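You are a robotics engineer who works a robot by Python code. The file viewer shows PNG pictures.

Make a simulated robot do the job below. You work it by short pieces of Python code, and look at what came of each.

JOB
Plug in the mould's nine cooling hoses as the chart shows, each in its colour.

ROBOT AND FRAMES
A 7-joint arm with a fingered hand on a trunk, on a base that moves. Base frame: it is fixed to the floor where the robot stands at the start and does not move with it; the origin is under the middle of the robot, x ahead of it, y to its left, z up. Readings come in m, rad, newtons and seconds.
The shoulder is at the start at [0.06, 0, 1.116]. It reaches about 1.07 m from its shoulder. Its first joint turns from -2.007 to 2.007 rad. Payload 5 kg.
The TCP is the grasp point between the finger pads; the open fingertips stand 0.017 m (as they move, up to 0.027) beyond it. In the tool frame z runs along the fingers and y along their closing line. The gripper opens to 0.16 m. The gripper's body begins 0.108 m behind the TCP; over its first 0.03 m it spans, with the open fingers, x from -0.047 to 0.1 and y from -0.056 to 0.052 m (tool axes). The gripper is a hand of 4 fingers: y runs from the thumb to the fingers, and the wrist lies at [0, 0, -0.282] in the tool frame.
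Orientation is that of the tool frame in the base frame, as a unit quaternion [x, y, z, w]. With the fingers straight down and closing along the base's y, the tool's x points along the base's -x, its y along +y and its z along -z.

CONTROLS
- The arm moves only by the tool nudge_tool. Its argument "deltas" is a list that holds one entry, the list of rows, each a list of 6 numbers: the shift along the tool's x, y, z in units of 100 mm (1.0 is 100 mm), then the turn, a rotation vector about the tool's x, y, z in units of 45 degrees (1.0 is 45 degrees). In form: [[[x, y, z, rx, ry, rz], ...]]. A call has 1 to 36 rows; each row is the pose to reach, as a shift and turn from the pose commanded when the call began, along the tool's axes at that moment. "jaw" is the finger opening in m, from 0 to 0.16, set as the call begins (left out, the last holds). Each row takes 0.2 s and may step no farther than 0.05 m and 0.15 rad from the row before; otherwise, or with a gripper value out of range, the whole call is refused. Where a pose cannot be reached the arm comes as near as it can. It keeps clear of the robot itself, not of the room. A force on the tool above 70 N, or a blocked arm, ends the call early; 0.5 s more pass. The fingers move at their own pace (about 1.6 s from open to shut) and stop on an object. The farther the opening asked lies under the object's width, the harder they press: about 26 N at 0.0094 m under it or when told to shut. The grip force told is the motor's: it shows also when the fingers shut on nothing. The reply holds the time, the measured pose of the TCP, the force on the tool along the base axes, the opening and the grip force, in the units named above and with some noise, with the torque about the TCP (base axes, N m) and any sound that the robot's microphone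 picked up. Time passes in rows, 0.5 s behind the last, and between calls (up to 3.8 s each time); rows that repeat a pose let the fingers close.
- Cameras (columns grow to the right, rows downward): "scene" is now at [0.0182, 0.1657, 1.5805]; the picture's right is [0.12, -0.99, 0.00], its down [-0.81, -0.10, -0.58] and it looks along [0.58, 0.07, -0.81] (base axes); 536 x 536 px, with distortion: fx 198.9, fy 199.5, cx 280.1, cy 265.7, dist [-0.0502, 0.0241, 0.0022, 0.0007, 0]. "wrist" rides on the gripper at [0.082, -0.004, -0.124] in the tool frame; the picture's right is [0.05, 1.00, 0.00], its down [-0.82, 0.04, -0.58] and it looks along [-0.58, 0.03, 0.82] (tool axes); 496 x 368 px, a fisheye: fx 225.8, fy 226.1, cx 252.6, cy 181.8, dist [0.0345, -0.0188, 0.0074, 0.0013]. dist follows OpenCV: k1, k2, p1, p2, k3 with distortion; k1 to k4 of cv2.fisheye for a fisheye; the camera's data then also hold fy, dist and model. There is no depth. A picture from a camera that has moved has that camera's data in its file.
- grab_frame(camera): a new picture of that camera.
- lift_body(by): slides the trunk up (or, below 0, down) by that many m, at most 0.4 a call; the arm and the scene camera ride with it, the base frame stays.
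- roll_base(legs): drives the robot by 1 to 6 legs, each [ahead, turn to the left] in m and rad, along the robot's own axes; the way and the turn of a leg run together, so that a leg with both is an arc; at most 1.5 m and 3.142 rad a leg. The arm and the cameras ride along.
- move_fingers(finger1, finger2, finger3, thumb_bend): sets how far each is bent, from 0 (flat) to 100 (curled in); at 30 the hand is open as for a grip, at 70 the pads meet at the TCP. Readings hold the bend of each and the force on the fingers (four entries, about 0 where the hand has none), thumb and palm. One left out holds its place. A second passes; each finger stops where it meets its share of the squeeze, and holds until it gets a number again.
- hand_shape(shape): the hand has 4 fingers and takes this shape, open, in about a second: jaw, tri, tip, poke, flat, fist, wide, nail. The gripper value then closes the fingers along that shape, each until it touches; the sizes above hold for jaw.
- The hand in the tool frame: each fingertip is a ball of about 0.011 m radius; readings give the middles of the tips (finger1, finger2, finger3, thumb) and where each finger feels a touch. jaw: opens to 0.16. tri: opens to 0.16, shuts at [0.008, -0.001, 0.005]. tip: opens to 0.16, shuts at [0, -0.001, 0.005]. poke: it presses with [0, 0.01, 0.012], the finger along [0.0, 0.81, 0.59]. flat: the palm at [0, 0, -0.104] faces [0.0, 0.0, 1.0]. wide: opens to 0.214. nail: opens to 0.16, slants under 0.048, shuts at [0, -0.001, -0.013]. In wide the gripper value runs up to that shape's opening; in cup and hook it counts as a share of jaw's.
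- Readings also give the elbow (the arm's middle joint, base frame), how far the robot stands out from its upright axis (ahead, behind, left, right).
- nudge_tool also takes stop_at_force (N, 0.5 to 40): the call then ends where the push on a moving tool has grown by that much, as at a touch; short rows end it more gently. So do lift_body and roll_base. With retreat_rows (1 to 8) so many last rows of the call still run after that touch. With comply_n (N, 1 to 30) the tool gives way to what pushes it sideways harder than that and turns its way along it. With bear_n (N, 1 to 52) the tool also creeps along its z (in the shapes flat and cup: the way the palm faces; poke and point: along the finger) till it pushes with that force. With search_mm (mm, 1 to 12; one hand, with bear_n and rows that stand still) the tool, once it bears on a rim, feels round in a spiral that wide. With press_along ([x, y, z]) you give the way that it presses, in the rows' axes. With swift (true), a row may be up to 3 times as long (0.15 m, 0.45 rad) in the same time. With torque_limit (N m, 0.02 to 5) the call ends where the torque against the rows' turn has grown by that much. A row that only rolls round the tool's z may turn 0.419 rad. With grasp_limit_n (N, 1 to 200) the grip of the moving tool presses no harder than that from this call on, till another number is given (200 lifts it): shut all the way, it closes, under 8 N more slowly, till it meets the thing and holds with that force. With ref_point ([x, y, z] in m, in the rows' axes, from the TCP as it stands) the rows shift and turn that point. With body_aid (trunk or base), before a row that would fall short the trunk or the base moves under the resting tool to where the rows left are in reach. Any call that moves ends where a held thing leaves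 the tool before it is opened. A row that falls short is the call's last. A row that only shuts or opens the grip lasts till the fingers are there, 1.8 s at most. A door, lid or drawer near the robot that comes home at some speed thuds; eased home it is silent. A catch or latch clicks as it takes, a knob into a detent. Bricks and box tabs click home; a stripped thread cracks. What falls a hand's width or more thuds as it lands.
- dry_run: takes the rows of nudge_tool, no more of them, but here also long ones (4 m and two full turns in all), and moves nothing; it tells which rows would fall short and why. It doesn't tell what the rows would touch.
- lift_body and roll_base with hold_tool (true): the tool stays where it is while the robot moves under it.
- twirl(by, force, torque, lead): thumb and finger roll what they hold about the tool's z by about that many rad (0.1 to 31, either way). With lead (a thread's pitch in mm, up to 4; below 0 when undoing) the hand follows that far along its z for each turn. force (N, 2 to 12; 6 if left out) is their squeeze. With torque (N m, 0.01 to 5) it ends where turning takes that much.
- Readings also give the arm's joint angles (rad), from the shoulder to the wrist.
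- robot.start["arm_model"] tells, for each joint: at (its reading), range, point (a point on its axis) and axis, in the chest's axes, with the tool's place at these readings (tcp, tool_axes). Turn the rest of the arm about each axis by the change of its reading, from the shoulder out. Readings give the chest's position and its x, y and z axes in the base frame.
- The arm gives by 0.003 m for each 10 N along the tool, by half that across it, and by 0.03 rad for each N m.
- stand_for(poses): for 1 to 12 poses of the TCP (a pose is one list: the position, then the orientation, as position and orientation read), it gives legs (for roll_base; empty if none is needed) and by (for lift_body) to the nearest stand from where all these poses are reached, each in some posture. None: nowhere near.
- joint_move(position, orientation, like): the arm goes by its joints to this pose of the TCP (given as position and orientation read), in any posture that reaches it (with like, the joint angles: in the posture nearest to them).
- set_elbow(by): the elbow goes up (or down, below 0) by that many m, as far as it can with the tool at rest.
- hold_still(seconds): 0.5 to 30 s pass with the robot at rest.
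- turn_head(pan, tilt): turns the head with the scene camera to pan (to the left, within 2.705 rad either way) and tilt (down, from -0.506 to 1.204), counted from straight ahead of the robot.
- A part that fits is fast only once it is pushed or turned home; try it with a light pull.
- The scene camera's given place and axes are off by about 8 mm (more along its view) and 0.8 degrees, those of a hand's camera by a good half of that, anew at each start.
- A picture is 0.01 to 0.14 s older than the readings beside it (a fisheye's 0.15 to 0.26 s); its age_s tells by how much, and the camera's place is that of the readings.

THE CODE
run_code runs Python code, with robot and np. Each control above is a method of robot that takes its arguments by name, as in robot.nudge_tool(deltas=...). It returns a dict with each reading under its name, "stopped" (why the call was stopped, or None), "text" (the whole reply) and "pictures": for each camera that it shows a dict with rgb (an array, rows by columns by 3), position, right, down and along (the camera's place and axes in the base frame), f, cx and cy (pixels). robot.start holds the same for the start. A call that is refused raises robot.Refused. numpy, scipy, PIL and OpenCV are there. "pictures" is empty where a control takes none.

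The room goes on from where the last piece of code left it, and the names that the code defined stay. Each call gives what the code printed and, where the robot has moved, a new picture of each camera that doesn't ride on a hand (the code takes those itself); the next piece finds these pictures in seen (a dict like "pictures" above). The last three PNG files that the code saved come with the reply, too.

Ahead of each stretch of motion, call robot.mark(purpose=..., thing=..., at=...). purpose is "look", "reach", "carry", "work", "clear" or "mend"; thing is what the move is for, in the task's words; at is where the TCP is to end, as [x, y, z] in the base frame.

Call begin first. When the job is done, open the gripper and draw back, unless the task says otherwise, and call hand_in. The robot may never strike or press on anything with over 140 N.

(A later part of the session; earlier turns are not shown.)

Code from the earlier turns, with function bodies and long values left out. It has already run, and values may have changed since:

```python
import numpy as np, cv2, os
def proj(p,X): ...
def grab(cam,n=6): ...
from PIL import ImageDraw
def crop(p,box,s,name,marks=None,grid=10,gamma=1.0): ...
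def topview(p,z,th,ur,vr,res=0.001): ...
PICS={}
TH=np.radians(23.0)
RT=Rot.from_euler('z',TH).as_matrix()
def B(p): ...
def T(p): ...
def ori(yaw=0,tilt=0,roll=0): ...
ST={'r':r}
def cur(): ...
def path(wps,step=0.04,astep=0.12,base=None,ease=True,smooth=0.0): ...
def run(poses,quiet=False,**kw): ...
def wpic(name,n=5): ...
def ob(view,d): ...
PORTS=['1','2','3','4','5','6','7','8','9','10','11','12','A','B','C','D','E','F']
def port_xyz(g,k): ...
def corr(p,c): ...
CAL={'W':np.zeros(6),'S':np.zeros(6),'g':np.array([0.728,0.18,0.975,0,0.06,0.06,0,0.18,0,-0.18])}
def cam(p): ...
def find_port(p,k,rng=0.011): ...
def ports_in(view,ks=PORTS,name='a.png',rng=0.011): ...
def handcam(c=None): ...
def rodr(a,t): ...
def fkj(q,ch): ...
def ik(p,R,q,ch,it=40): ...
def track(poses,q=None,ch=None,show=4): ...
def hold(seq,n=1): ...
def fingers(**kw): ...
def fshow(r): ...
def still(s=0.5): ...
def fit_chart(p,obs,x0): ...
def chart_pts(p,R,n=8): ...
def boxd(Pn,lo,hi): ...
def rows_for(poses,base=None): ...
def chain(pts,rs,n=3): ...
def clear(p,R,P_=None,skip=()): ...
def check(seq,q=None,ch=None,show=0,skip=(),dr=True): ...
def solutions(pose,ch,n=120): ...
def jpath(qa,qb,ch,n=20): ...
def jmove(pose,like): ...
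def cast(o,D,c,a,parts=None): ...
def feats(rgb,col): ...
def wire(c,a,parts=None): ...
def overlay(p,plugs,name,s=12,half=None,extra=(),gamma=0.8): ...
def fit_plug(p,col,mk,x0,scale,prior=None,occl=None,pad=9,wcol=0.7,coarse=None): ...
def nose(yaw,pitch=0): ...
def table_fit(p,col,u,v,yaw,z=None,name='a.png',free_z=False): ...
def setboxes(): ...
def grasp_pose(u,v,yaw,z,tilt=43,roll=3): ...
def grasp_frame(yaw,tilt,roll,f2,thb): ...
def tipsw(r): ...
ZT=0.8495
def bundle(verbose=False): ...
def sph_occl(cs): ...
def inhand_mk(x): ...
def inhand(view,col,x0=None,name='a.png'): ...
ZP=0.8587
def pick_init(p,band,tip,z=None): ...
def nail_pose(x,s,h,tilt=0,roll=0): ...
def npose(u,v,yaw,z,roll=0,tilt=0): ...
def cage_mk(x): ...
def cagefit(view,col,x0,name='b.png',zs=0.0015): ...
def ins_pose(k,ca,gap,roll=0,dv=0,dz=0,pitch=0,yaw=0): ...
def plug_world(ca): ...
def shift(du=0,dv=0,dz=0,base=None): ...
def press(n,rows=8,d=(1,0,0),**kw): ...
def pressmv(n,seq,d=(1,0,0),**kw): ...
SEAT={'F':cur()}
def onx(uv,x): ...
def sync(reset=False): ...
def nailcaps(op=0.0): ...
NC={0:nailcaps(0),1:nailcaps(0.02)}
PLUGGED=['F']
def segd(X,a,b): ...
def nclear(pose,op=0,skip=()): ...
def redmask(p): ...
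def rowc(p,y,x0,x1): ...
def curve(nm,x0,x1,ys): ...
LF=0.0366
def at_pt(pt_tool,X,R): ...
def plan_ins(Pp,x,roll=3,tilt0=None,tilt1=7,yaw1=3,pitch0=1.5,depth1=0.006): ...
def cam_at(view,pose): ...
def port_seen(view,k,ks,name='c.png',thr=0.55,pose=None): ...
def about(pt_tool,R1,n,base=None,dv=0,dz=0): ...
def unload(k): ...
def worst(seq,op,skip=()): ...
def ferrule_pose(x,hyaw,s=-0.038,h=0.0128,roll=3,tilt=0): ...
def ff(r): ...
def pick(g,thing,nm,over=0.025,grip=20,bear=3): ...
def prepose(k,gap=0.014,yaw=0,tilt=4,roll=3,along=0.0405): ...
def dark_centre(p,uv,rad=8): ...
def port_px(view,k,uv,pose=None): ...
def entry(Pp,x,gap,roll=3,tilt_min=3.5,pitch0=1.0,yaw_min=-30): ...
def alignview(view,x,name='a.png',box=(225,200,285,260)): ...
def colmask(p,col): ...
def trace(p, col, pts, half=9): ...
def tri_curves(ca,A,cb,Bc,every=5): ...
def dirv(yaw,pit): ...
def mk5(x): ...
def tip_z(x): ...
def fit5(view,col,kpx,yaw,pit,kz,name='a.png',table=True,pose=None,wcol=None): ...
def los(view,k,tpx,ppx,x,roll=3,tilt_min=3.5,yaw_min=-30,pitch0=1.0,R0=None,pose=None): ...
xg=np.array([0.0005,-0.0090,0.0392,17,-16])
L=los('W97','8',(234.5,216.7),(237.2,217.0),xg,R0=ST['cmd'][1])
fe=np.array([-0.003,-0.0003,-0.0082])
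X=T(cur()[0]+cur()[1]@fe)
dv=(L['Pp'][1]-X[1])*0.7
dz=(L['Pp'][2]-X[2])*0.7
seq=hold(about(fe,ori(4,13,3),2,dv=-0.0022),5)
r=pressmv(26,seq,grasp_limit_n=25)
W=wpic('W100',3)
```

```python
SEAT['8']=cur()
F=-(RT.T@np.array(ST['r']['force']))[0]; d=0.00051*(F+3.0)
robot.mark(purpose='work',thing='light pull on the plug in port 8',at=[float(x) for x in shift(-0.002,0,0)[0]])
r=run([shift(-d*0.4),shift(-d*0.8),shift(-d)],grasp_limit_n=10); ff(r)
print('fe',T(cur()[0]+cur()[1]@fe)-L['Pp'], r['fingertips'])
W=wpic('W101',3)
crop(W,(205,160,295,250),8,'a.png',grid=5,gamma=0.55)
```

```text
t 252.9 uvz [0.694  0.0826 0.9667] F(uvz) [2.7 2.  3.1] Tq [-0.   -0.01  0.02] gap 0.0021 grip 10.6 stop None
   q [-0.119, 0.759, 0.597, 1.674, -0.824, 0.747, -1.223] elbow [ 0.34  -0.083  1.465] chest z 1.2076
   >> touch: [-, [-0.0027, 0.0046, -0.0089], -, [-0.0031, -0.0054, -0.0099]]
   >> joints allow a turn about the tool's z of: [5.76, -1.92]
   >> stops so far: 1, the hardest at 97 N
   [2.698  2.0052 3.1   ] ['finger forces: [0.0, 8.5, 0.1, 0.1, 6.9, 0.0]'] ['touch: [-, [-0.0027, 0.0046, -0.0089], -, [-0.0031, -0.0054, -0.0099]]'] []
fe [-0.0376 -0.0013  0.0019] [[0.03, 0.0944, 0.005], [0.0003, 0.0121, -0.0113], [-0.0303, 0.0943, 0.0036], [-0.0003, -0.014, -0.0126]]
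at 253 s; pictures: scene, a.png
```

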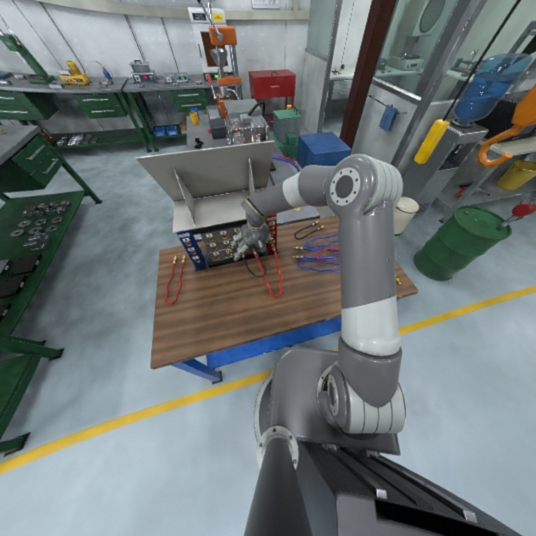

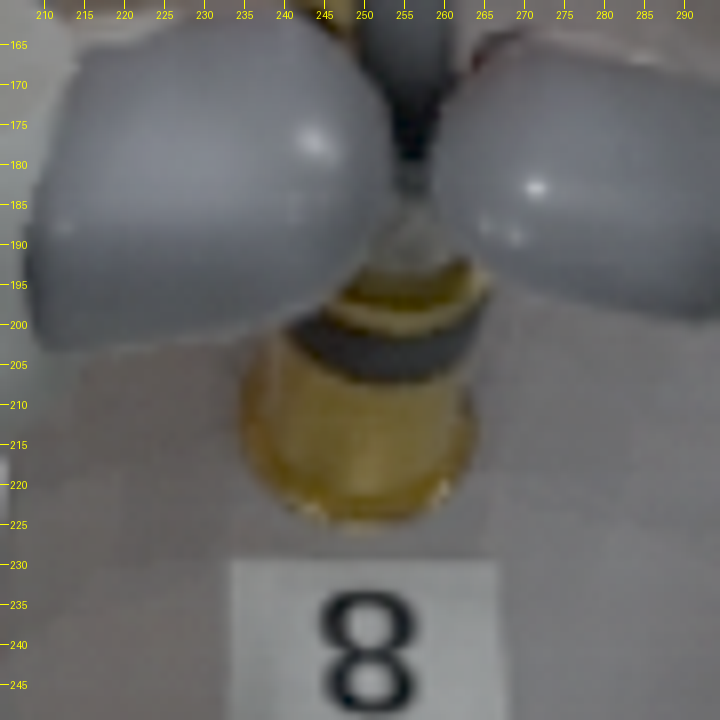

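```python
PLUGGED.append('8') if '8' not in PLUGGED else None
P_,Rr_,N_=NC[0]
for n_ in sorted(set(N_)):
    i=[j for j,a in enumerate(N_) if a==n_]
    print(n_,len(i),P_[i].min(0).round(3),P_[i].max(0).round(3),Rr_[i].min().round(3),Rr_[i].max().round(3))
PX={k:T(port_xyz(CAL['g'],k)) for k in PORTS}
def seatpose(k,roll,tilt=12,yaw=4): return at_pt(np.array([-0.001,0,-0.0085]),PX[k]-np.array([LF,0,0]),ori(yaw,tilt,roll))
def pairclear(k,roll,tilt=12,yaw=4):
    p,R=seatpose(k,roll,tilt,yaw); X=(P_@R.T+p)@RT; out={}; e=np.array([1.,0,0])
    for kk,c in PX.items():
        if kk==k: continue
        d=np.minimum(segd(X,c-0.004*e,c-0.020*e)-0.0087,segd(X,c-0.02*e,c-0.032*e)-0.0055)-Rr_
        h=segd(X,c-0.04*e,c-0.08*e-np.array([0,0,0.004]))-0.004-Rr_
        out[kk]=(d.min(),h.min())
    sv=PLUGGED[:]; PLUGGED.clear(); b=list(nclear((p,R),0).items())[0]; PLUGGED.extend(sv)
    return out,b
for k in ['9','10','C','B','5','6','7','E','D','4','3','2','1','A']:
    print('port',k)
    for roll in (-45,-30,-15,3,15,25,40):
        o,b=pairclear(k,roll,tilt=8 if k in('9','10','C') else 13)
        print('   roll %3d'%roll,b[0],'%.0f'%(b[1][0]*1e3),'|',' '.join('%s:%.0f/%.0f'%(kk,d*1e3,h*1e3) for kk,(d,h) in o.items() if min(d,h+0.004)<0.006))
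```

```text
body0 18 [-0.028 -0.035 -0.16 ] [-0.028  0.035 -0.125] 0.021 0.021
cam0 9 [ 0.08  -0.018 -0.14 ] [ 0.08   0.018 -0.125] 0.021 0.021
f10 4 [ 0.03   0.095 -0.02 ] [ 0.03   0.106 -0.001] 0.011 0.011
f11 7 [ 0.03   0.074 -0.056] [ 0.03   0.095 -0.02 ] 0.012 0.012
f12 11 [ 0.03   0.042 -0.11 ] [ 0.03   0.074 -0.056] 0.013 0.013
f20 5 [ 0.     0.01  -0.016] [ 0.     0.036 -0.012] 0.011 0.011
f21 7 [ 0.     0.036 -0.051] [ 0.     0.06  -0.016] 0.012 0.012
f22 11 [ 0.     0.042 -0.11 ] [ 0.     0.06  -0.051] 0.013 0.013
f30 4 [-0.03   0.095 -0.02 ] [-0.03   0.106 -0.001] 0.011 0.011
f31 7 [-0.03   0.074 -0.056] [-0.03   0.095 -0.02 ] 0.012 0.012
f32 11 [-0.03   0.042 -0.11 ] [-0.03   0.074 -0.056] 0.013 0.013
th0 4 [ 0.    -0.038 -0.017] [ 0.    -0.015 -0.014] 0.012 0.012
th1 7 [ 0.    -0.062 -0.051] [ 0.    -0.038 -0.017] 0.013 0.013
th2 11 [ 0.    -0.062 -0.11 ] [ 0.    -0.042 -0.051] 0.015 0.015
wrist0 21 [ 0.     0.    -0.282] [ 0.    0.   -0.16] 0.045 0.045
port 9
   roll -45 table -30 | 5:0/-0 A:-12/-34 B:-11/-9 C:-18/-6
   roll -30 table -9 | 1:1/-2 A:-11/-25 B:-13/-6 C:-17/-5
   roll -15 blue 5 | 1:-22/-10 6:-7/-7 A:-2/0 B:-5/7 C:-17/-9
   roll   3 mould 4 | 1:-22/-17 2:-9/1 6:-10/-16 10:3/5 B:0/10 C:-7/-8
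   roll  15 mould 2 | 1:-21/-10 2:-22/-16 6:-6/-10 10:-5/-4 B:-2/7
   roll  25 mould 1 | 1:-12/-5 2:-23/-32 3:-4/5 6:2/1 10:-12/-12 B:-7/1
   roll  40 mould -0 | 1:2/9 2:-24/-11 3:-25/-34 5:5/2 6:5/15 7:-10/4 10:-6/-6 B:-9/-7
port 10
   roll -45 table -30 | 1:-19/-14 6:0/-0 9:3/-2 A:-1/-21
   roll -30 table -9 | 1:-18/-32 2:1/-2 9:-3/-15
   roll -15 bot 1 | 1:-18/-14 2:-22/-10 5:-5/-10 7:-7/-7 9:2/-2
   roll   3 mould 4 | 1:2/8 2:-22/-17 3:-9/1 5:-14/-15 7:-10/-16 11:3/5
   roll  15 mould 2 | 2:-21/-10 3:-22/-16 5:-15/-14 7:-6/-10 11:-5/-4
   roll  25 mould 1 | 2:-12/-5 3:-23/-32 4:-4/5 5:-14/-12 7:2/1 11:-12/-12
   roll  40 mould -0 | 2:2/9 3:-24/-11 4:-25/-34 5:-7/-5 6:5/2 7:5/15 8:-10/4 11:-6/-6
port C
   roll -45 table -30 | B:0/-0
   roll -30 table -9 | A:1/-2
   roll -15 blue 6 | A:-22/-10
   roll   3 blue 6 | A:-22/-17
   roll  15 mould 2 | 1:-4/5 A:-21/-10
   roll  25 mould 1 | 1:-26/-15 5:-2/-4 9:4/5 A:-12/-5
   roll  40 mould -1 | 1:-30/-44 2:-4/-8 5:-18/-9 9:-3/-3 A:2/9 B:5/2
port B
   roll -45 blue 26 | A:2/0
   roll -30 foot 12 | 
   roll -15 foot 9 | 
   roll   3 top 4 | 
   roll  15 top 3 | 
   roll  25 top 3 | 1:4/-4 5:5/4
   roll  40 top 3 | 1:-14/-8 5:-1/-3
port 5
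   roll -45 blue 3 | 1:2/0 A:-7/-10 B:-16/-6 C:-6/10
   roll -30 blue 4 | A:-12/-10 B:-15/-3 C:-13/-3
   roll -15 blue 4 | 2:-4/-8 A:-3/2 B:-19/-7
   roll   3 top 4 | 2:-5/-16 6:3/4 A:0/10 B:-6/-9
   roll  15 top 3 | 2:-1/-10 6:-4/-5 A:-3/8
   roll  25 top 4 | 2:7/1 6:-10/-13 A:-8/2
   roll  40 blue 3 | 3:-8/-4 6:-4/-6 A:-7/-9
port 6
   roll -45 mould 3 | 2:2/0 5:6/-3 9:-0/-9
   roll -30 mould 4 | 5:-1/-15
   roll -15 top 7 | 1:-2/-11 3:-4/-8 5:3/-2
   roll   3 top 4 | 1:-12/-11 3:-5/-16 7:3/4
   roll  15 top 3 | 1:-14/-14 3:-1/-10 7:-4/-5
   roll  25 top 4 | 1:-13/-13 3:7/1 7:-10/-13
   roll  40 mould 3 | 1:-6/-6 4:-8/-4 7:-4/-6
port 7
   roll -45 mould 3 | 1:-10/-16 3:2/0 6:6/-3 10:-0/-9
   roll -30 mould 4 | 6:-1/-15
   roll -15 mould 5 | 2:-2/-11 4:-4/-8 5:3/16 6:3/-2
   roll   3 top 5 | 2:-12/-11 4:-5/-16 5:-6/2 8:3/4
   roll  15 top 3 | 2:-14/-14 4:-1/-10 8:-4/-5
   roll  25 top 4 | 2:-13/-13 4:7/1 8:-10/-13
   roll  40 mould 4 | 2:-6/-6 8:-4/-6
port E
   roll -45 mould 4 | 4:-8/-11 8:-15/-7 12:-6/11 D:2/0
   roll -30 mould 5 | 4:-11/-10 8:-14/-2 12:-13/-2
   roll -15 mould 6 | 4:-2/3 8:-20/-6
   roll   3 mould 6 | 4:1/11 8:-6/-10
   roll  15 mould 6 | 4:-3/9
   roll  25 mould 6 | 4:-8/2
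   roll  40 mould 5 | 4:-6/-8
port D
   roll -45 mould 4 | 4:-15/-7 8:-6/11
   roll -30 mould 5 | 4:-14/-2 8:-13/-2
   roll -15 mould 6 | 4:-20/-6
   roll   3 top 4 | 4:-6/-10
   roll  15 top -0 | 
   roll  25 top -3 | 
   roll  40 top -5 | 
port 4
   roll -45 mould 3 | 3:6/-3 7:-0/-9
   roll -30 mould 4 | 3:-1/-15
   roll -15 mould 5 | 2:3/16 3:3/-2
   roll   3 top 3 | 2:-6/2
   roll  15 top -1 | 
   roll  25 top -4 | D:5/5
   roll  40 top -6 | D:-0/-2
port 3
   roll -45 mould 3 | 2:6/-3 6:-0/-9
   roll -30 mould 4 | 2:-1/-15
   roll -15 mould 5 | 1:3/16 2:3/-2
   roll   3 top 3 | 1:-6/2 4:3/4
   roll  15 top -1 | 4:-4/-5
   roll  25 top -4 | 4:-10/-13
   roll  40 top -6 | 4:-4/-6
port 2
   roll -45 mould 3 | 1:6/-3 5:-0/-9
   roll -30 mould 4 | 1:-1/-15
   roll -15 top 7 | 1:3/-2
   roll   3 top 3 | 3:3/4
   roll  15 top -1 | 3:-4/-5
   roll  25 top -4 | 3:-10/-13
   roll  40 top -7 | 3:-4/-6
port 1
   roll -45 blue 3 | A:-16/-6 B:-6/10
   roll -30 blue 4 | A:-15/-3 B:-13/-3
   roll -15 blue 4 | A:-19/-7
   roll   3 blue 5 | 2:3/4 A:-6/-9
   roll  15 top 2 | 2:-4/-5
   roll  25 top -0 | 2:-10/-13
   roll  40 foot -4 | 2:-4/-6
port A
   roll -45 foot 22 | 
   roll -30 chart 19 | 
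   roll -15 chart 16 | 
   roll   3 foot 14 | 
   roll  15 foot 6 | 
   roll  25 foot 0 | 1:5/4
   roll  40 foot -2 | 1:-1/-3
at 253 s; pictures: none, as the robot has not moved
```

```python
print([(k,PICS[k]['model']) for k in PICS if not k.startswith('W')])
for k in PICS:
    if k.startswith('W') and 'tool' in PICS[k]:
        t_=T(PICS[k]['tool'][0])
        if t_[1]<-0.08: print(k,t_.round(2),end='; ')
S=grab('scene',10); PICS['S7']=S
topview(cam(PICS['S6']),ZT+0.004,TH,(0.30,0.95),(-0.66,0.60),0.001).save('a.png')
topview(cam(S),ZT+0.004,TH,(0.30,0.95),(-0.66,0.60),0.001).save('b.png')
```

```text
[('S0', 'radial'), ('S1', 'radial'), ('S2', 'radial'), ('S3', 'radial'), ('S4', 'radial'), ('S5', 'radial'), ('S6', 'radial')]
W0 [ 0.3  -0.45  1.34]; W1 [ 0.3  -0.45  1.34]; W2 [ 0.3  -0.45  1.34]; W3 [ 0.31 -0.45  1.34]; W4 [ 0.6  -0.24  1.1 ]; W14 [ 0.46 -0.25  0.94]; W15 [ 0.47 -0.23  0.87]; W16 [ 0.46 -0.23  0.87]; W17 [ 0.46 -0.24  0.89]; W18 [ 0.46 -0.23  0.9 ]; W19 [ 0.46 -0.23  0.9 ]; W20 [ 0.48 -0.23  0.88]; W21 [ 0.48 -0.23  0.87]; W22 [ 0.48 -0.23  0.87]; W23 [ 0.48 -0.23  0.87]; W24 [ 0.48 -0.23  0.87]; W25 [ 0.48 -0.23  0.88]; W26 [ 0.48 -0.23  0.88]; W27 [ 0.47 -0.24  0.87]; W28 [ 0.47 -0.24  0.87]; W29 [ 0.47 -0.24  0.89]; W31 [ 0.52 -0.1   0.92]; W32 [ 0.51 -0.1   0.85];
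at 253 s; pictures: a.png, b.png
```

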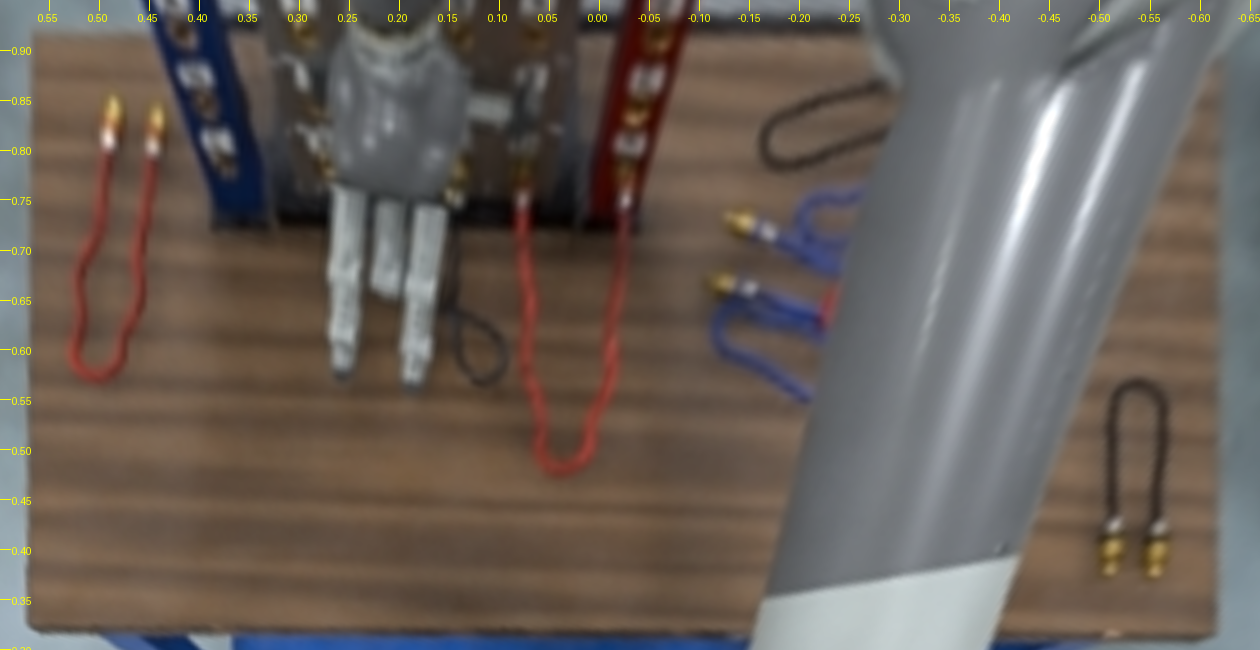

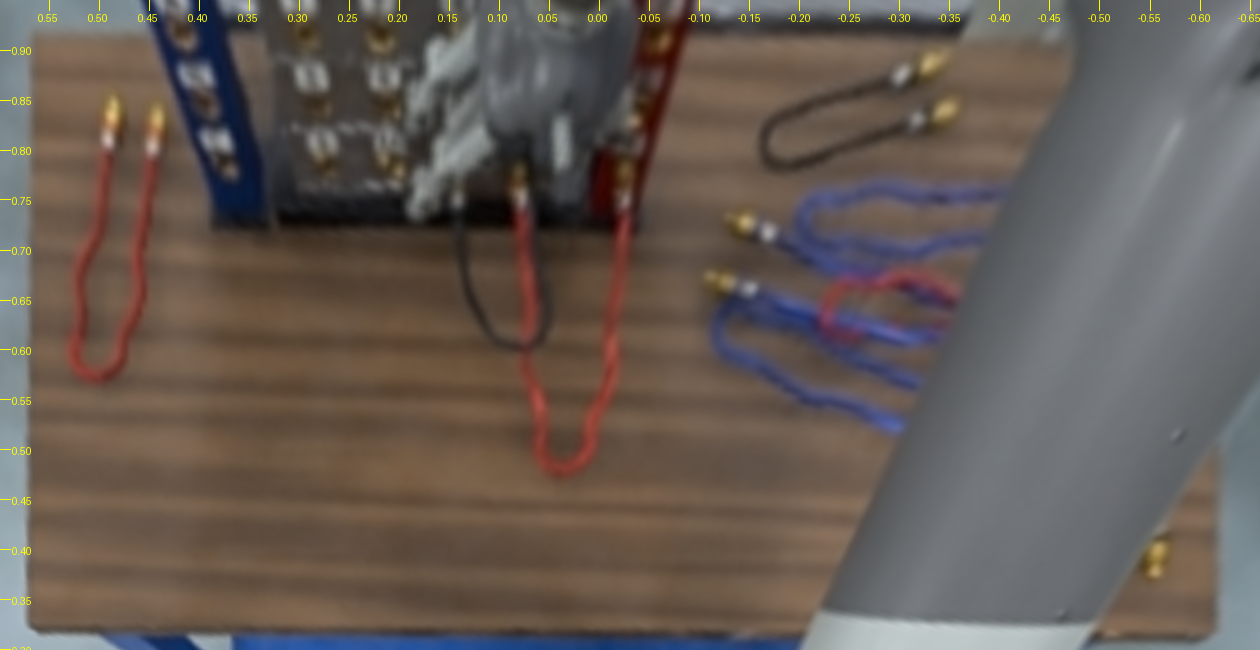

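```python
topview(cam(PICS['W4']),ZT+0.004,TH,(0.33,0.92),(-0.64,-0.04),0.0005).save('a.png')
```

```text
at 253 s; pictures: a.png
```

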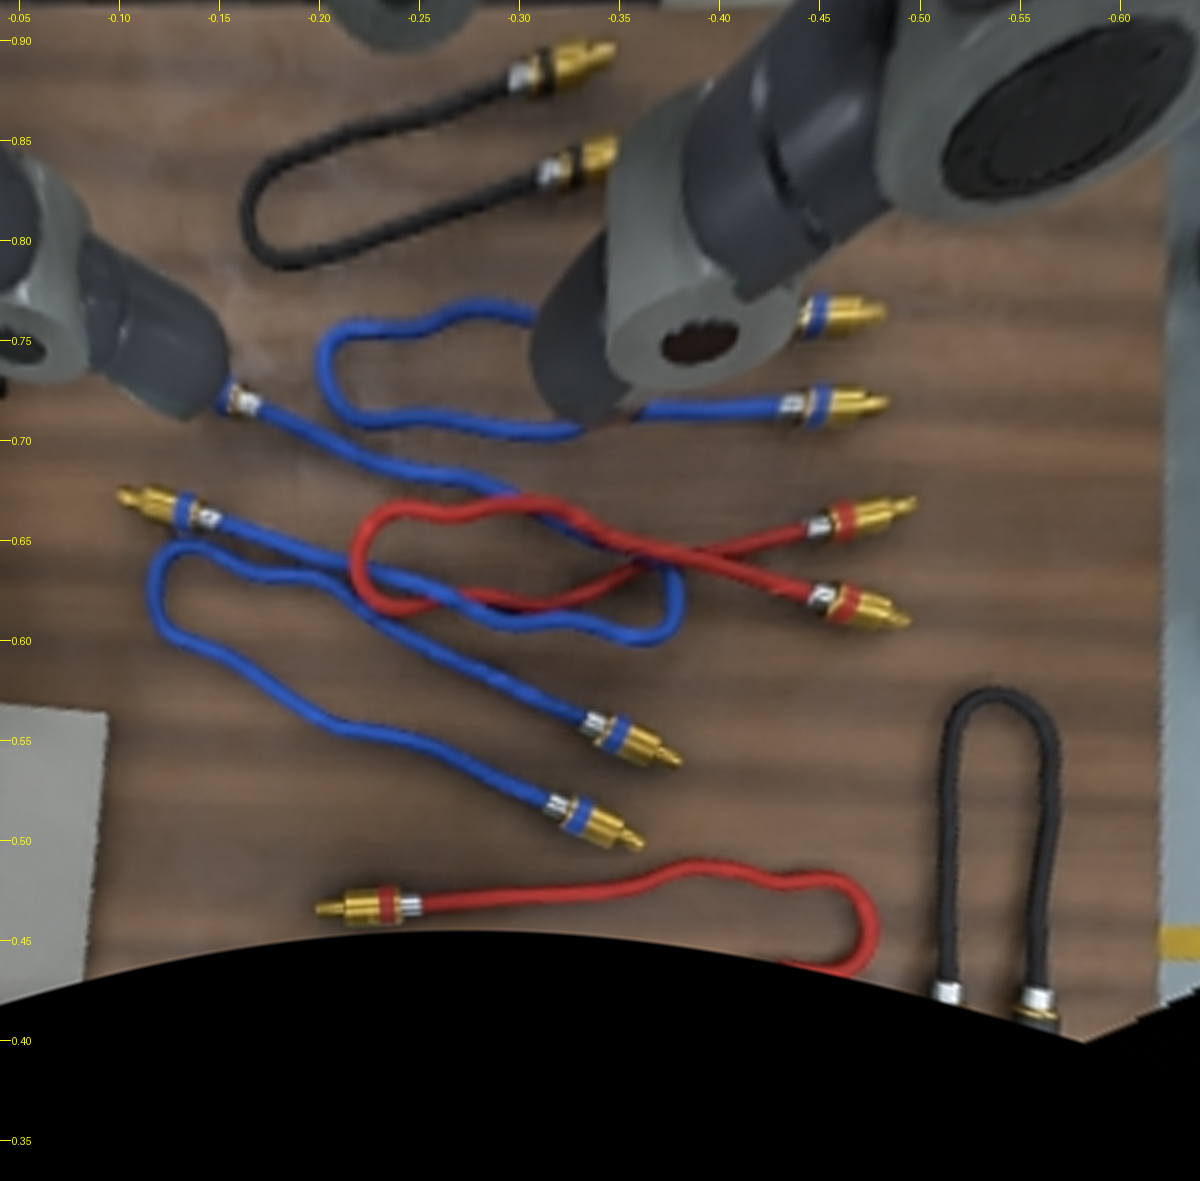

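```python
ST['cmd']=cur()
def letgo(k,op=0.011):
    Fu=RT.T@np.array(ST['r']['force']); ST['cmd']=cur()
    s0=shift(*(0.0003*Fu*np.array([1,0.5,0.5])))
    robot.mark(purpose='clear',thing='plug in port '+k,at=[float(x) for x in shift(-0.04,0,0.05)[0]])
    r=run([s0,s0,shift(-0.003,0,0,base=s0),shift(-0.008,0,0.001,base=s0)],jaw=op,stop_at_force=15); ff(r); return r
r=letgo('8')
W=wpic('W102',2); crop(W,(190,140,320,260),7,'a.png',grid=10,gamma=0.55)
```

```text
t 255.1 uvz [0.6854 0.0824 0.9656] F(uvz) [-0.6  0.9 -0.3] Tq [-0.02 -0.   -0.01] gap 0.0123 grip 0.0 stop None
   q [-0.11, 0.745, 0.602, 1.7, -0.817, 0.738, -1.216] elbow [ 0.339 -0.081  1.47 ] chest z 1.2076
   >> joints allow a turn about the tool's z of: [5.76, -1.92]
   >> stops so far: 1, the hardest at 97 N
   [-0.594  0.904 -0.3  ] ['finger forces: [0.0, 0.1, 0.0, 0.1, 0.0, 0.1]'] [] []
at 255 s; pictures: scene, a.png
```

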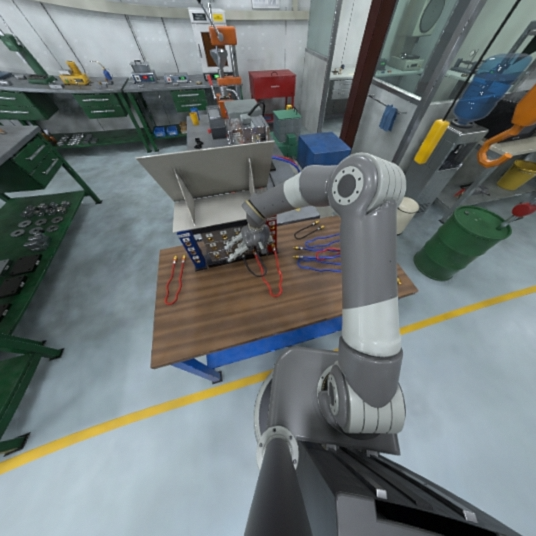

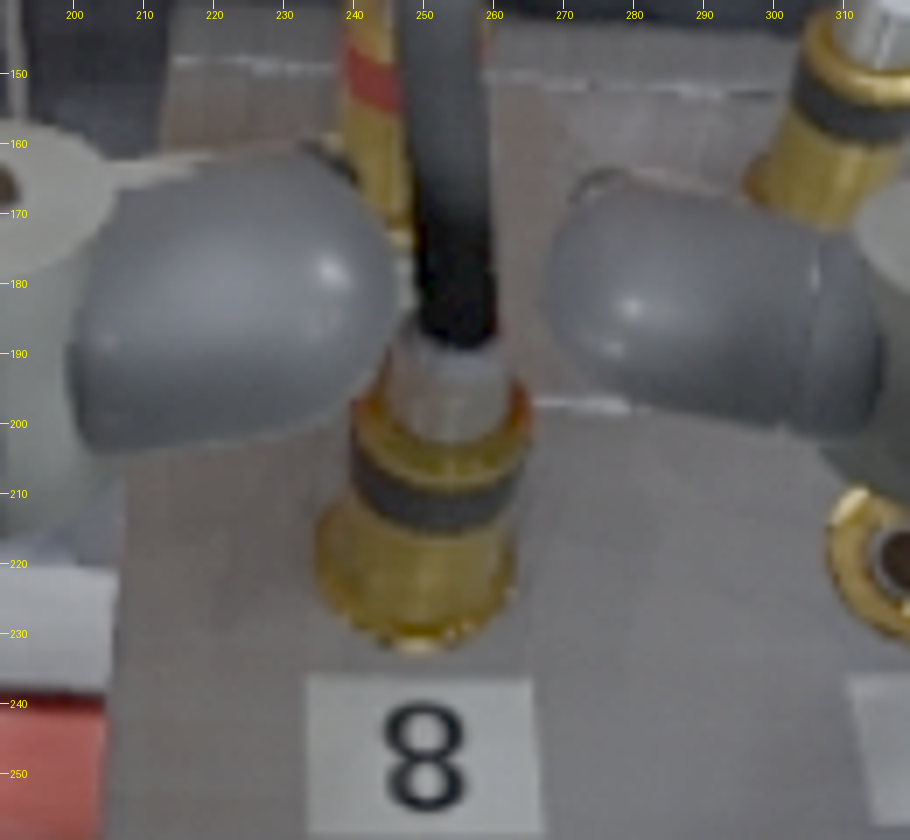

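```python
xb=np.array([0.509,-0.329,-115.])
g=ferrule_pose(xb,-98,roll=3); hov=shift(0,0,0.075,base=g)
w1=shift(-0.012,0,0.028); w2=(B([0.62,0.04,1.02]),ori(-15,8,3))
seq=path([w1,w2,hov],step=0.045,astep=0.14,smooth=2.5)
ok=check(seq); print(worst(seq[1:],0,skip=('plug8','hose8')))
robot.mark(purpose='reach',thing='first blue hose (for C–1)',at=[float(x) for x in g[0]])
if ok:
    r=run(hold(seq,1),jaw=0.02); ff(r); print(sync(True))
    W=wpic('W103',4); pp=cam(W)
    crop(W,(0,0,496,368),2.4,'a.png',grid=20,gamma=0.8,marks=[proj(pp,B([xb[0],xb[1],ZP]))])
```

```text
rows 15 ik err 0.000 limit margin 0.60 max dq 0.08 min clear (0.0185, 'mould', 'f3') row 0 end (0.0576, 'table', 'th') q [ 0.35  0.65  0.23  1.85 -0.38  0.71 -0.46] elbow [ 0.26 -0.2   1.49]
  dry: every row is in reach
('hose8', (0.0176, 'f10'), 4)
t 258.6 uvz [ 0.5169 -0.3132  0.9209] F(uvz) [-0.1  0.6 -0.5] Tq [-0.03  0.   -0.01] gap 0.0186 grip 0.1 stop None
   q [0.335, 0.653, 0.204, 1.852, -0.36, 0.71, -0.471] elbow [ 0.257 -0.197  1.489] chest z 1.2076
   >> joints allow a turn about the tool's z of: [5.061, -2.967]
   >> stops so far: 1, the hardest at 97 N
   [-0.0808  0.5775 -0.5   ] ['finger forces: [0.0, 0.0, 0.1, 0.0, 0.1, 0.1]'] [] []
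[-0.0015  0.0003 -0.0035]
at 259 s; pictures: scene, a.png
```

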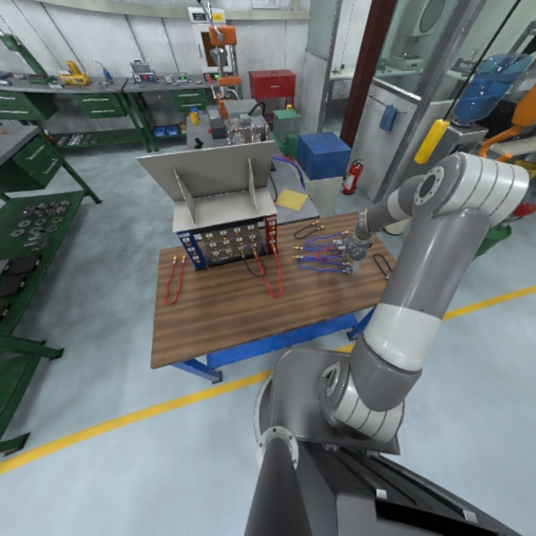

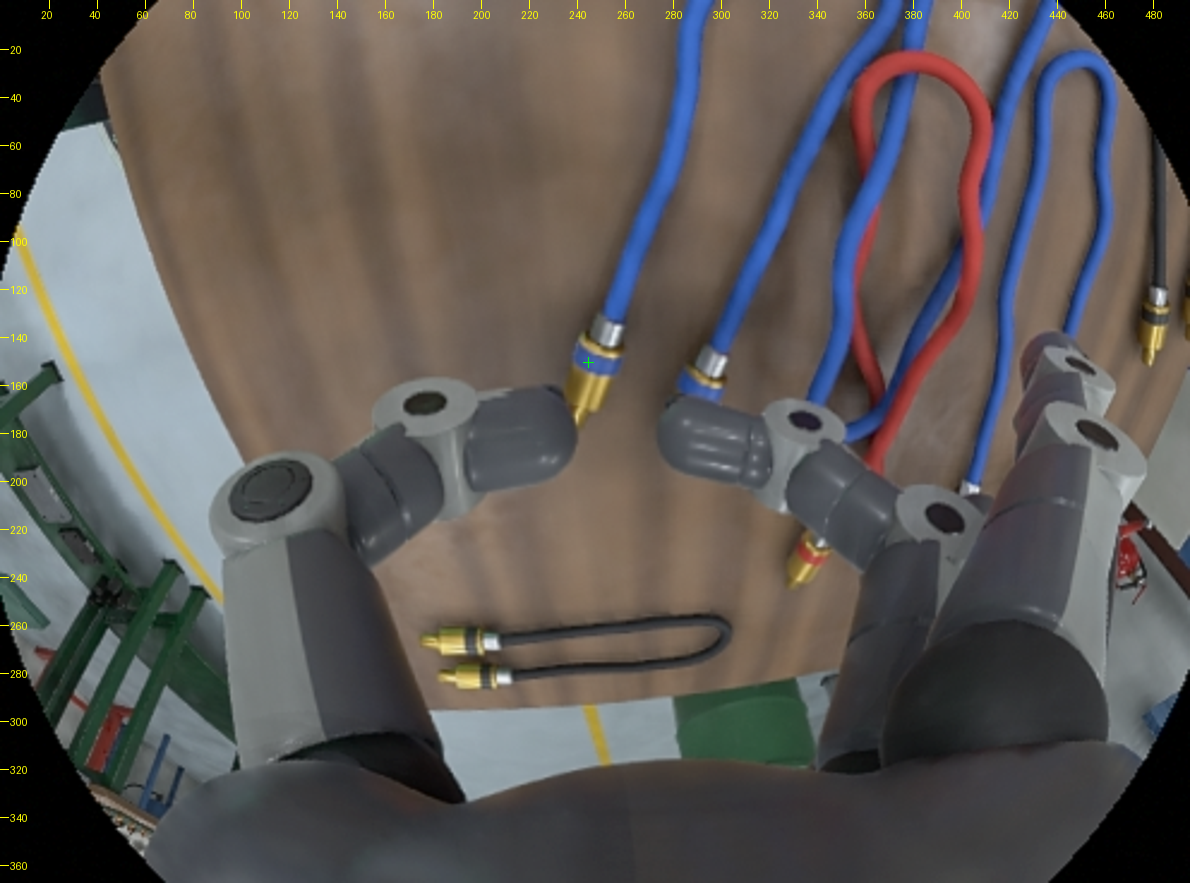

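```python
print(ST['r']['fingertips'])
xb=table_fit(pp,'blue',*pick_init(pp,(248.5,149),(238.5,177)),name='b.png')
for roll in (3,6,8):
    g=ferrule_pose(xb,-98,roll=roll)
    print(roll,T(g[0]),[T(g[0]+g[1]@np.array(t)).round(3) for t in ST['r']['fingertips']],nclear(g,1))
g=ferrule_pose(xb,-98,roll=3)
im=topview(pp,ZT+0.004,TH,(0.42,0.72),(-0.48,-0.18),0.0003); d=ImageDraw.Draw(im)
X=(NC[1][0]@g[1].T+g[0])@RT
for x_,r_ in zip(X,NC[1][1]):
    if x_[2]-r_<ZT+0.022:
        a,b=(-0.18-x_[1])/0.0003,(0.72-x_[0])/0.0003; rr=r_/0.0003; d.ellipse([a-rr,b-rr,a+rr,b+rr],outline=(0,255,0))
im.save('a.png')
```

```text
[[0.0302, 0.1237, -0.014], [0.0005, 0.0203, -0.0121], [-0.0304, 0.1239, -0.0147], [-0.0003, -0.0222, -0.0139]]
plug [   0.5137   -0.3266 -113.6155] cost 51.1
3 [ 0.5228 -0.3108  0.8494] [array([ 0.649, -0.298,  0.87 ]), array([ 0.542, -0.313,  0.863]), array([ 0.64 , -0.358,  0.871]), array([ 0.5  , -0.308,  0.862])] {'table': (0.0008, 'th0'), 'hoseF': (0.2143, 'cam0'), 'plugF': (0.2506, 'cam0'), 'red': (0.253, 'cam0')}
6 [ 0.5235 -0.3109  0.8495] [array([ 0.648, -0.298,  0.876]), array([ 0.542, -0.313,  0.864]), array([ 0.64 , -0.358,  0.877]), array([ 0.5  , -0.308,  0.861])] {'table': (-0.0007, 'th1'), 'hoseF': (0.2154, 'cam0'), 'plugF': (0.2534, 'cam0'), 'red': (0.2565, 'cam0')}
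8 [ 0.5239 -0.311   0.8496] [array([ 0.648, -0.298,  0.881]), array([ 0.542, -0.313,  0.864]), array([ 0.639, -0.358,  0.881]), array([ 0.5  , -0.308,  0.86 ])] {'table': (-0.0023, 'th1'), 'hoseF': (0.2161, 'cam0'), 'plugF': (0.2553, 'cam0'), 'red': (0.2589, 'cam0')}
at 259 s; pictures: b.png, a.png
```

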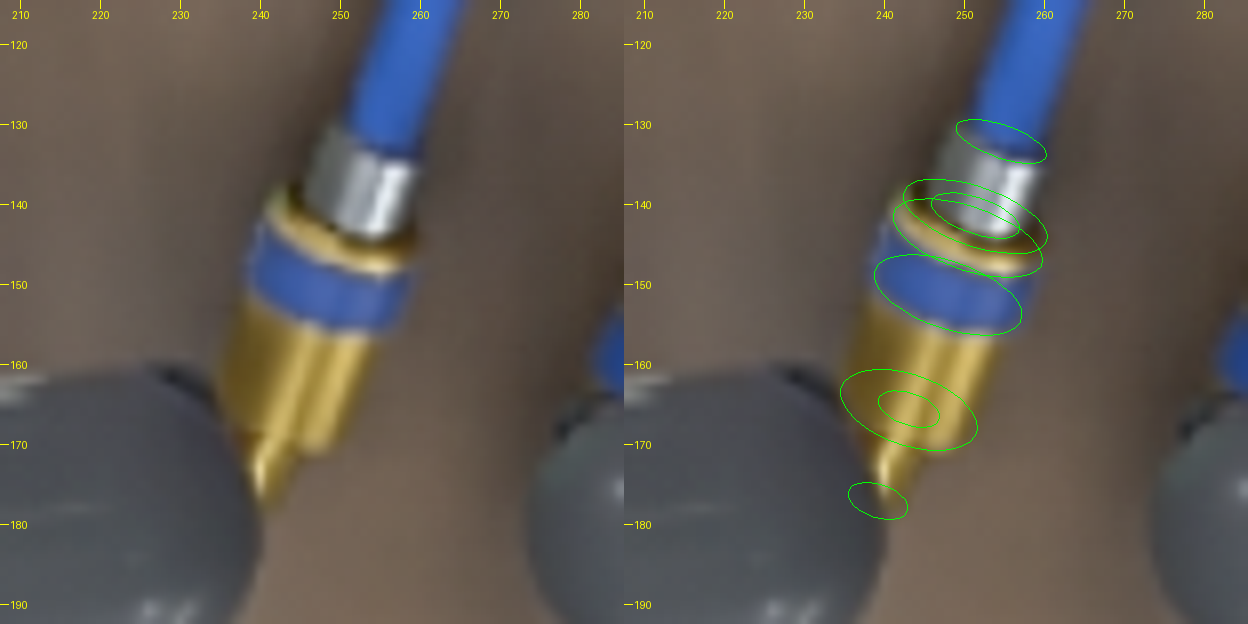

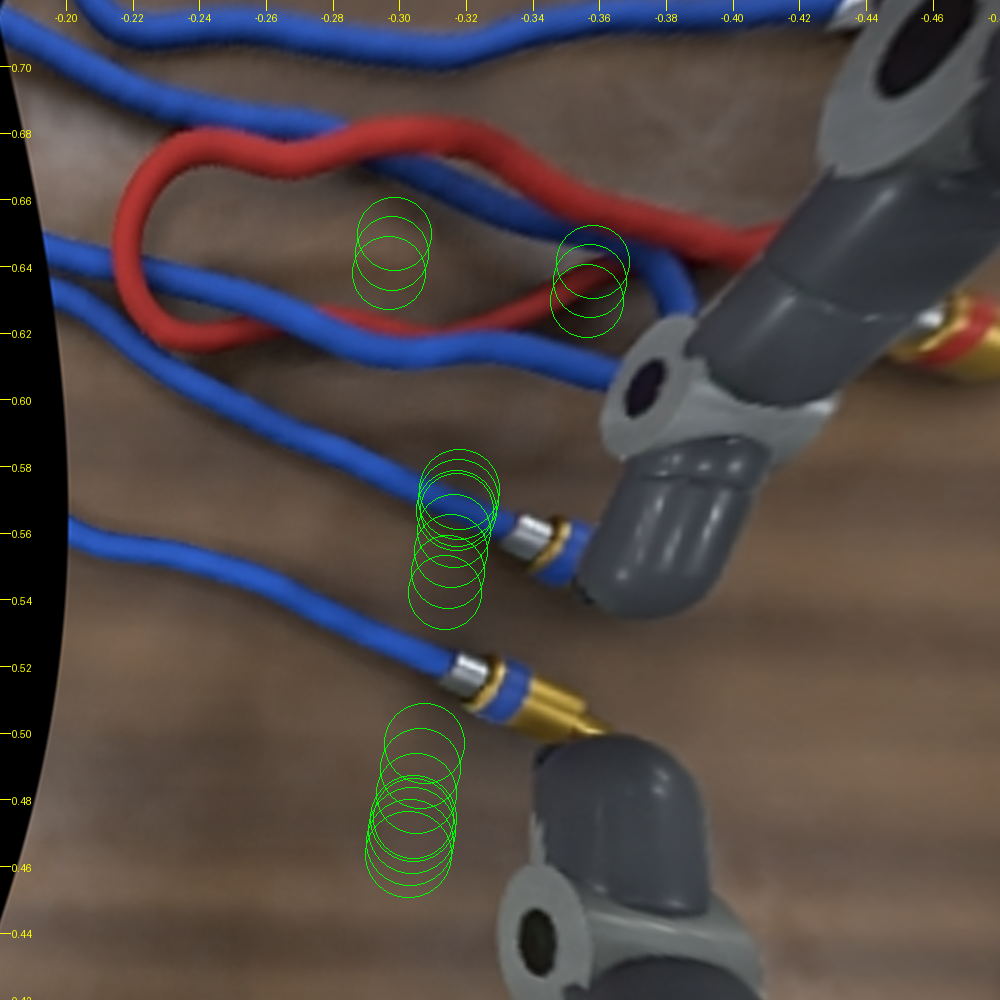

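```python
xb[:2]+=np.array([-0.0005,0.0003])
g=ferrule_pose(xb,-100,roll=4.5,s=-0.0375)
W=pick(g,'first blue hose (for C–1)','W104')
print(ST['r']['fingertips'])
x=cagefit('W104','blue',[-0.001,-0.0085,0.040,0,-5])
```

```text
t 260.0 uvz [ 0.5205 -0.3117  0.8516] F(uvz) [-2.6  0.8  4.6] Tq [-0.23 -0.55 -0.02] gap 0.0188 grip 0.0 stop None
   q [0.307, 0.778, 0.168, 1.868, -0.326, 0.487, -0.363] elbow [ 0.29  -0.213  1.458] chest z 1.207
   >> joints allow a turn about the tool's z of: [4.712, -3.142]
   >> stops so far: 1, the hardest at 97 N
   [-2.6026  0.7788  4.6   ] ['finger forces: [0.1, 0.0, 0.1, 0.0, 0.1, 0.0]'] [] []
   (ended 0.0058 m, 0.035 rad off the last row)
t 261.7 uvz [ 0.5236 -0.312   0.8551] F(uvz) [ 1.5 -0.2  6.4] Tq [-0.4  -0.84  0.02] gap 0.0019 grip 19.9 stop None
   q [0.309, 0.771, 0.169, 1.873, -0.323, 0.469, -0.36] elbow [ 0.284 -0.211  1.46 ] chest z 1.2069
   >> touch: [-, [-0.0041, 0.0043, -0.008], -, [-0.0035, -0.0066, -0.0086]]
   >> joints allow a turn about the tool's z of: [4.712, -3.142]
   >> stops so far: 1, the hardest at 97 N
   [ 2.5522 -1.4093  8.4   ] ['finger forces: [0.1, 6.8, 0.1, 0.1, 9.8, 0.0]'] ['touch: [-, [-0.0041, 0.0043, -0.008], -, [-0.0035, -0.0066, -0.0086]]'] []
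[[0.0305, 0.1078, -0.003], [-0.0006, 0.0112, -0.011], [-0.0308, 0.1214, -0.0114], [0.0, -0.0147, -0.0142]]
cage: y -0.0001 z -0.0076 along 0.0384 pitch 3.9 yaw -9.4 cost 51
at 263 s; pictures: scene, b.png
```

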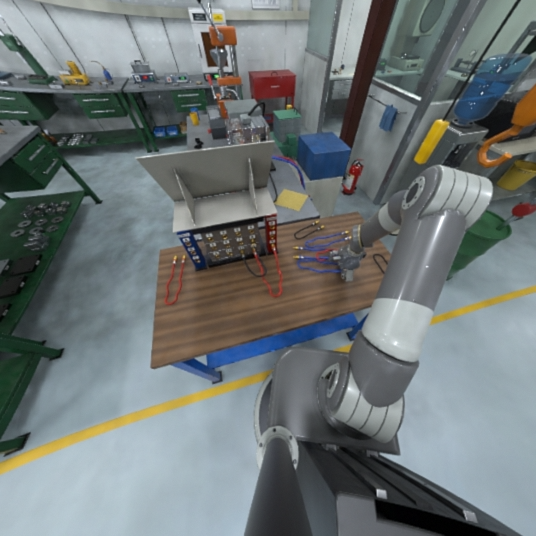

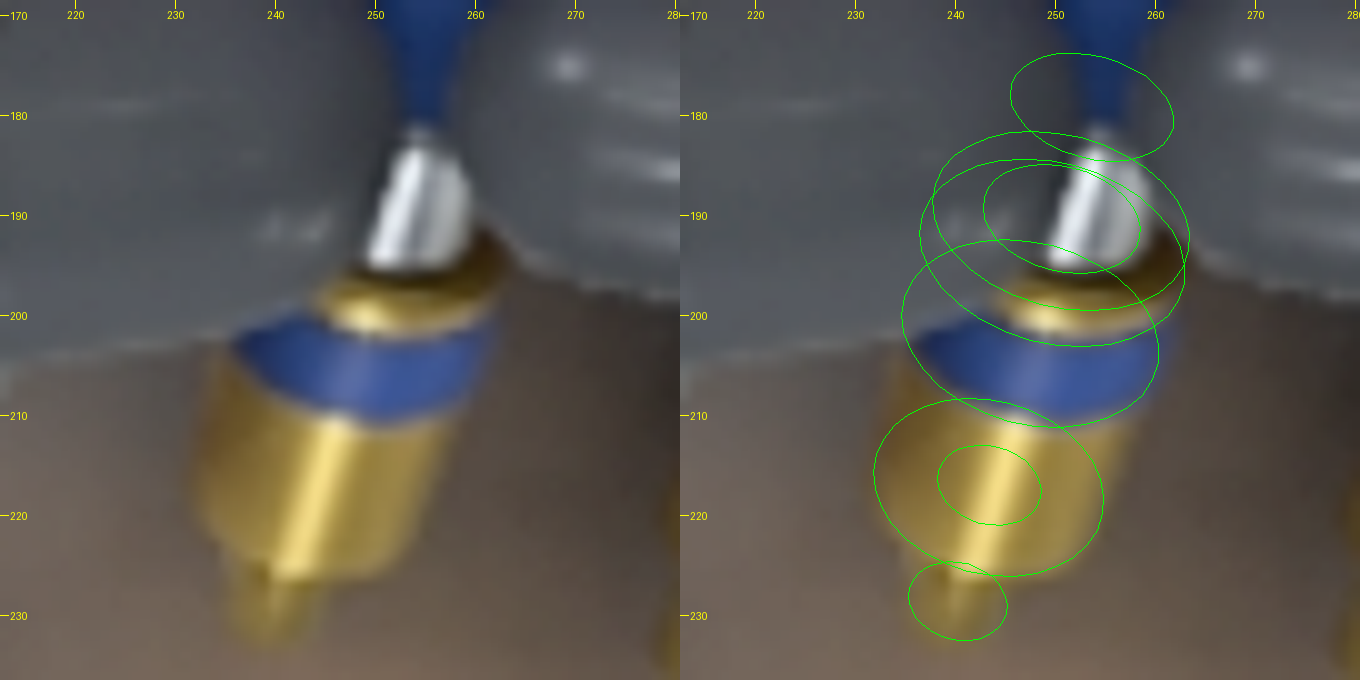

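```python
preC=prepose('C',gap=0.016,yaw=5,tilt=6)
robot.mark(purpose='carry',thing='blue hose to port C',at=[float(x) for x in preC[0]])
w1=(g[0]+np.array([0,0,0.05]),g[1]); w2=(B([0.49,-0.26,1.02]),ori(-88,0,3)); w3=(B([0.46,-0.15,1.17]),ori(-68,0,3))
seq=path([w1,w2,w3],step=0.035,astep=0.1,smooth=2.5)
ok=check(seq)
if ok:
    r=run(seq); ff(r)
    W=wpic('W105',2); S=grab('scene',3); PICS['S8']=S
    crop(W,(0,0,496,368),2.0,'a.png',grid=20,gamma=0.8)
    crop(S,(230,170,430,330),5.5,'b.png',grid=10,gamma=0.8)
```

```text
rows 13 ik err 0.000 limit margin 0.33 max dq 0.08 min clear (-0.0043, 'table', 'th') row 0 end (0.162, 'chart', 'f1') q [ 0.38  0.02  0.46  2.03 -0.32  1.25 -1.07] elbow [ 0.1  -0.04  1.59]
  dry: every row is in reach
   (ended 0.0913 m, 0.163 rad off the last row)
t 265.2 uvz [ 0.482  -0.2072  1.1023] F(uvz) [ 0.2 -1.7 -0.5] Tq [ 0.12  0.09 -0.04] gap 0.0 grip 16.8 stop stopped in row 11: the held thing left the tool; the commanded pose is now the measured one
   q [0.353, 0.206, 0.37, 1.991, -0.356, 1.107, -0.883] elbow [ 0.151 -0.093  1.576] chest z 1.208
   >> joints allow a turn about the tool's z of: [4.014, -2.618]
   >> heard: thud
   >> stops so far: 1, the hardest at 97 N
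   >> stopped in row 11: the held thing left the tool; the commanded pose is now the measured one
   [ 0.2424 -1.7324 -0.5   ] ['finger forces: [0.0, 0.0, 0.0, 0.1, 0.1, 0.0]'] [] ['heard: thud']
at 265 s; pictures: scene, a.png, b.png
```

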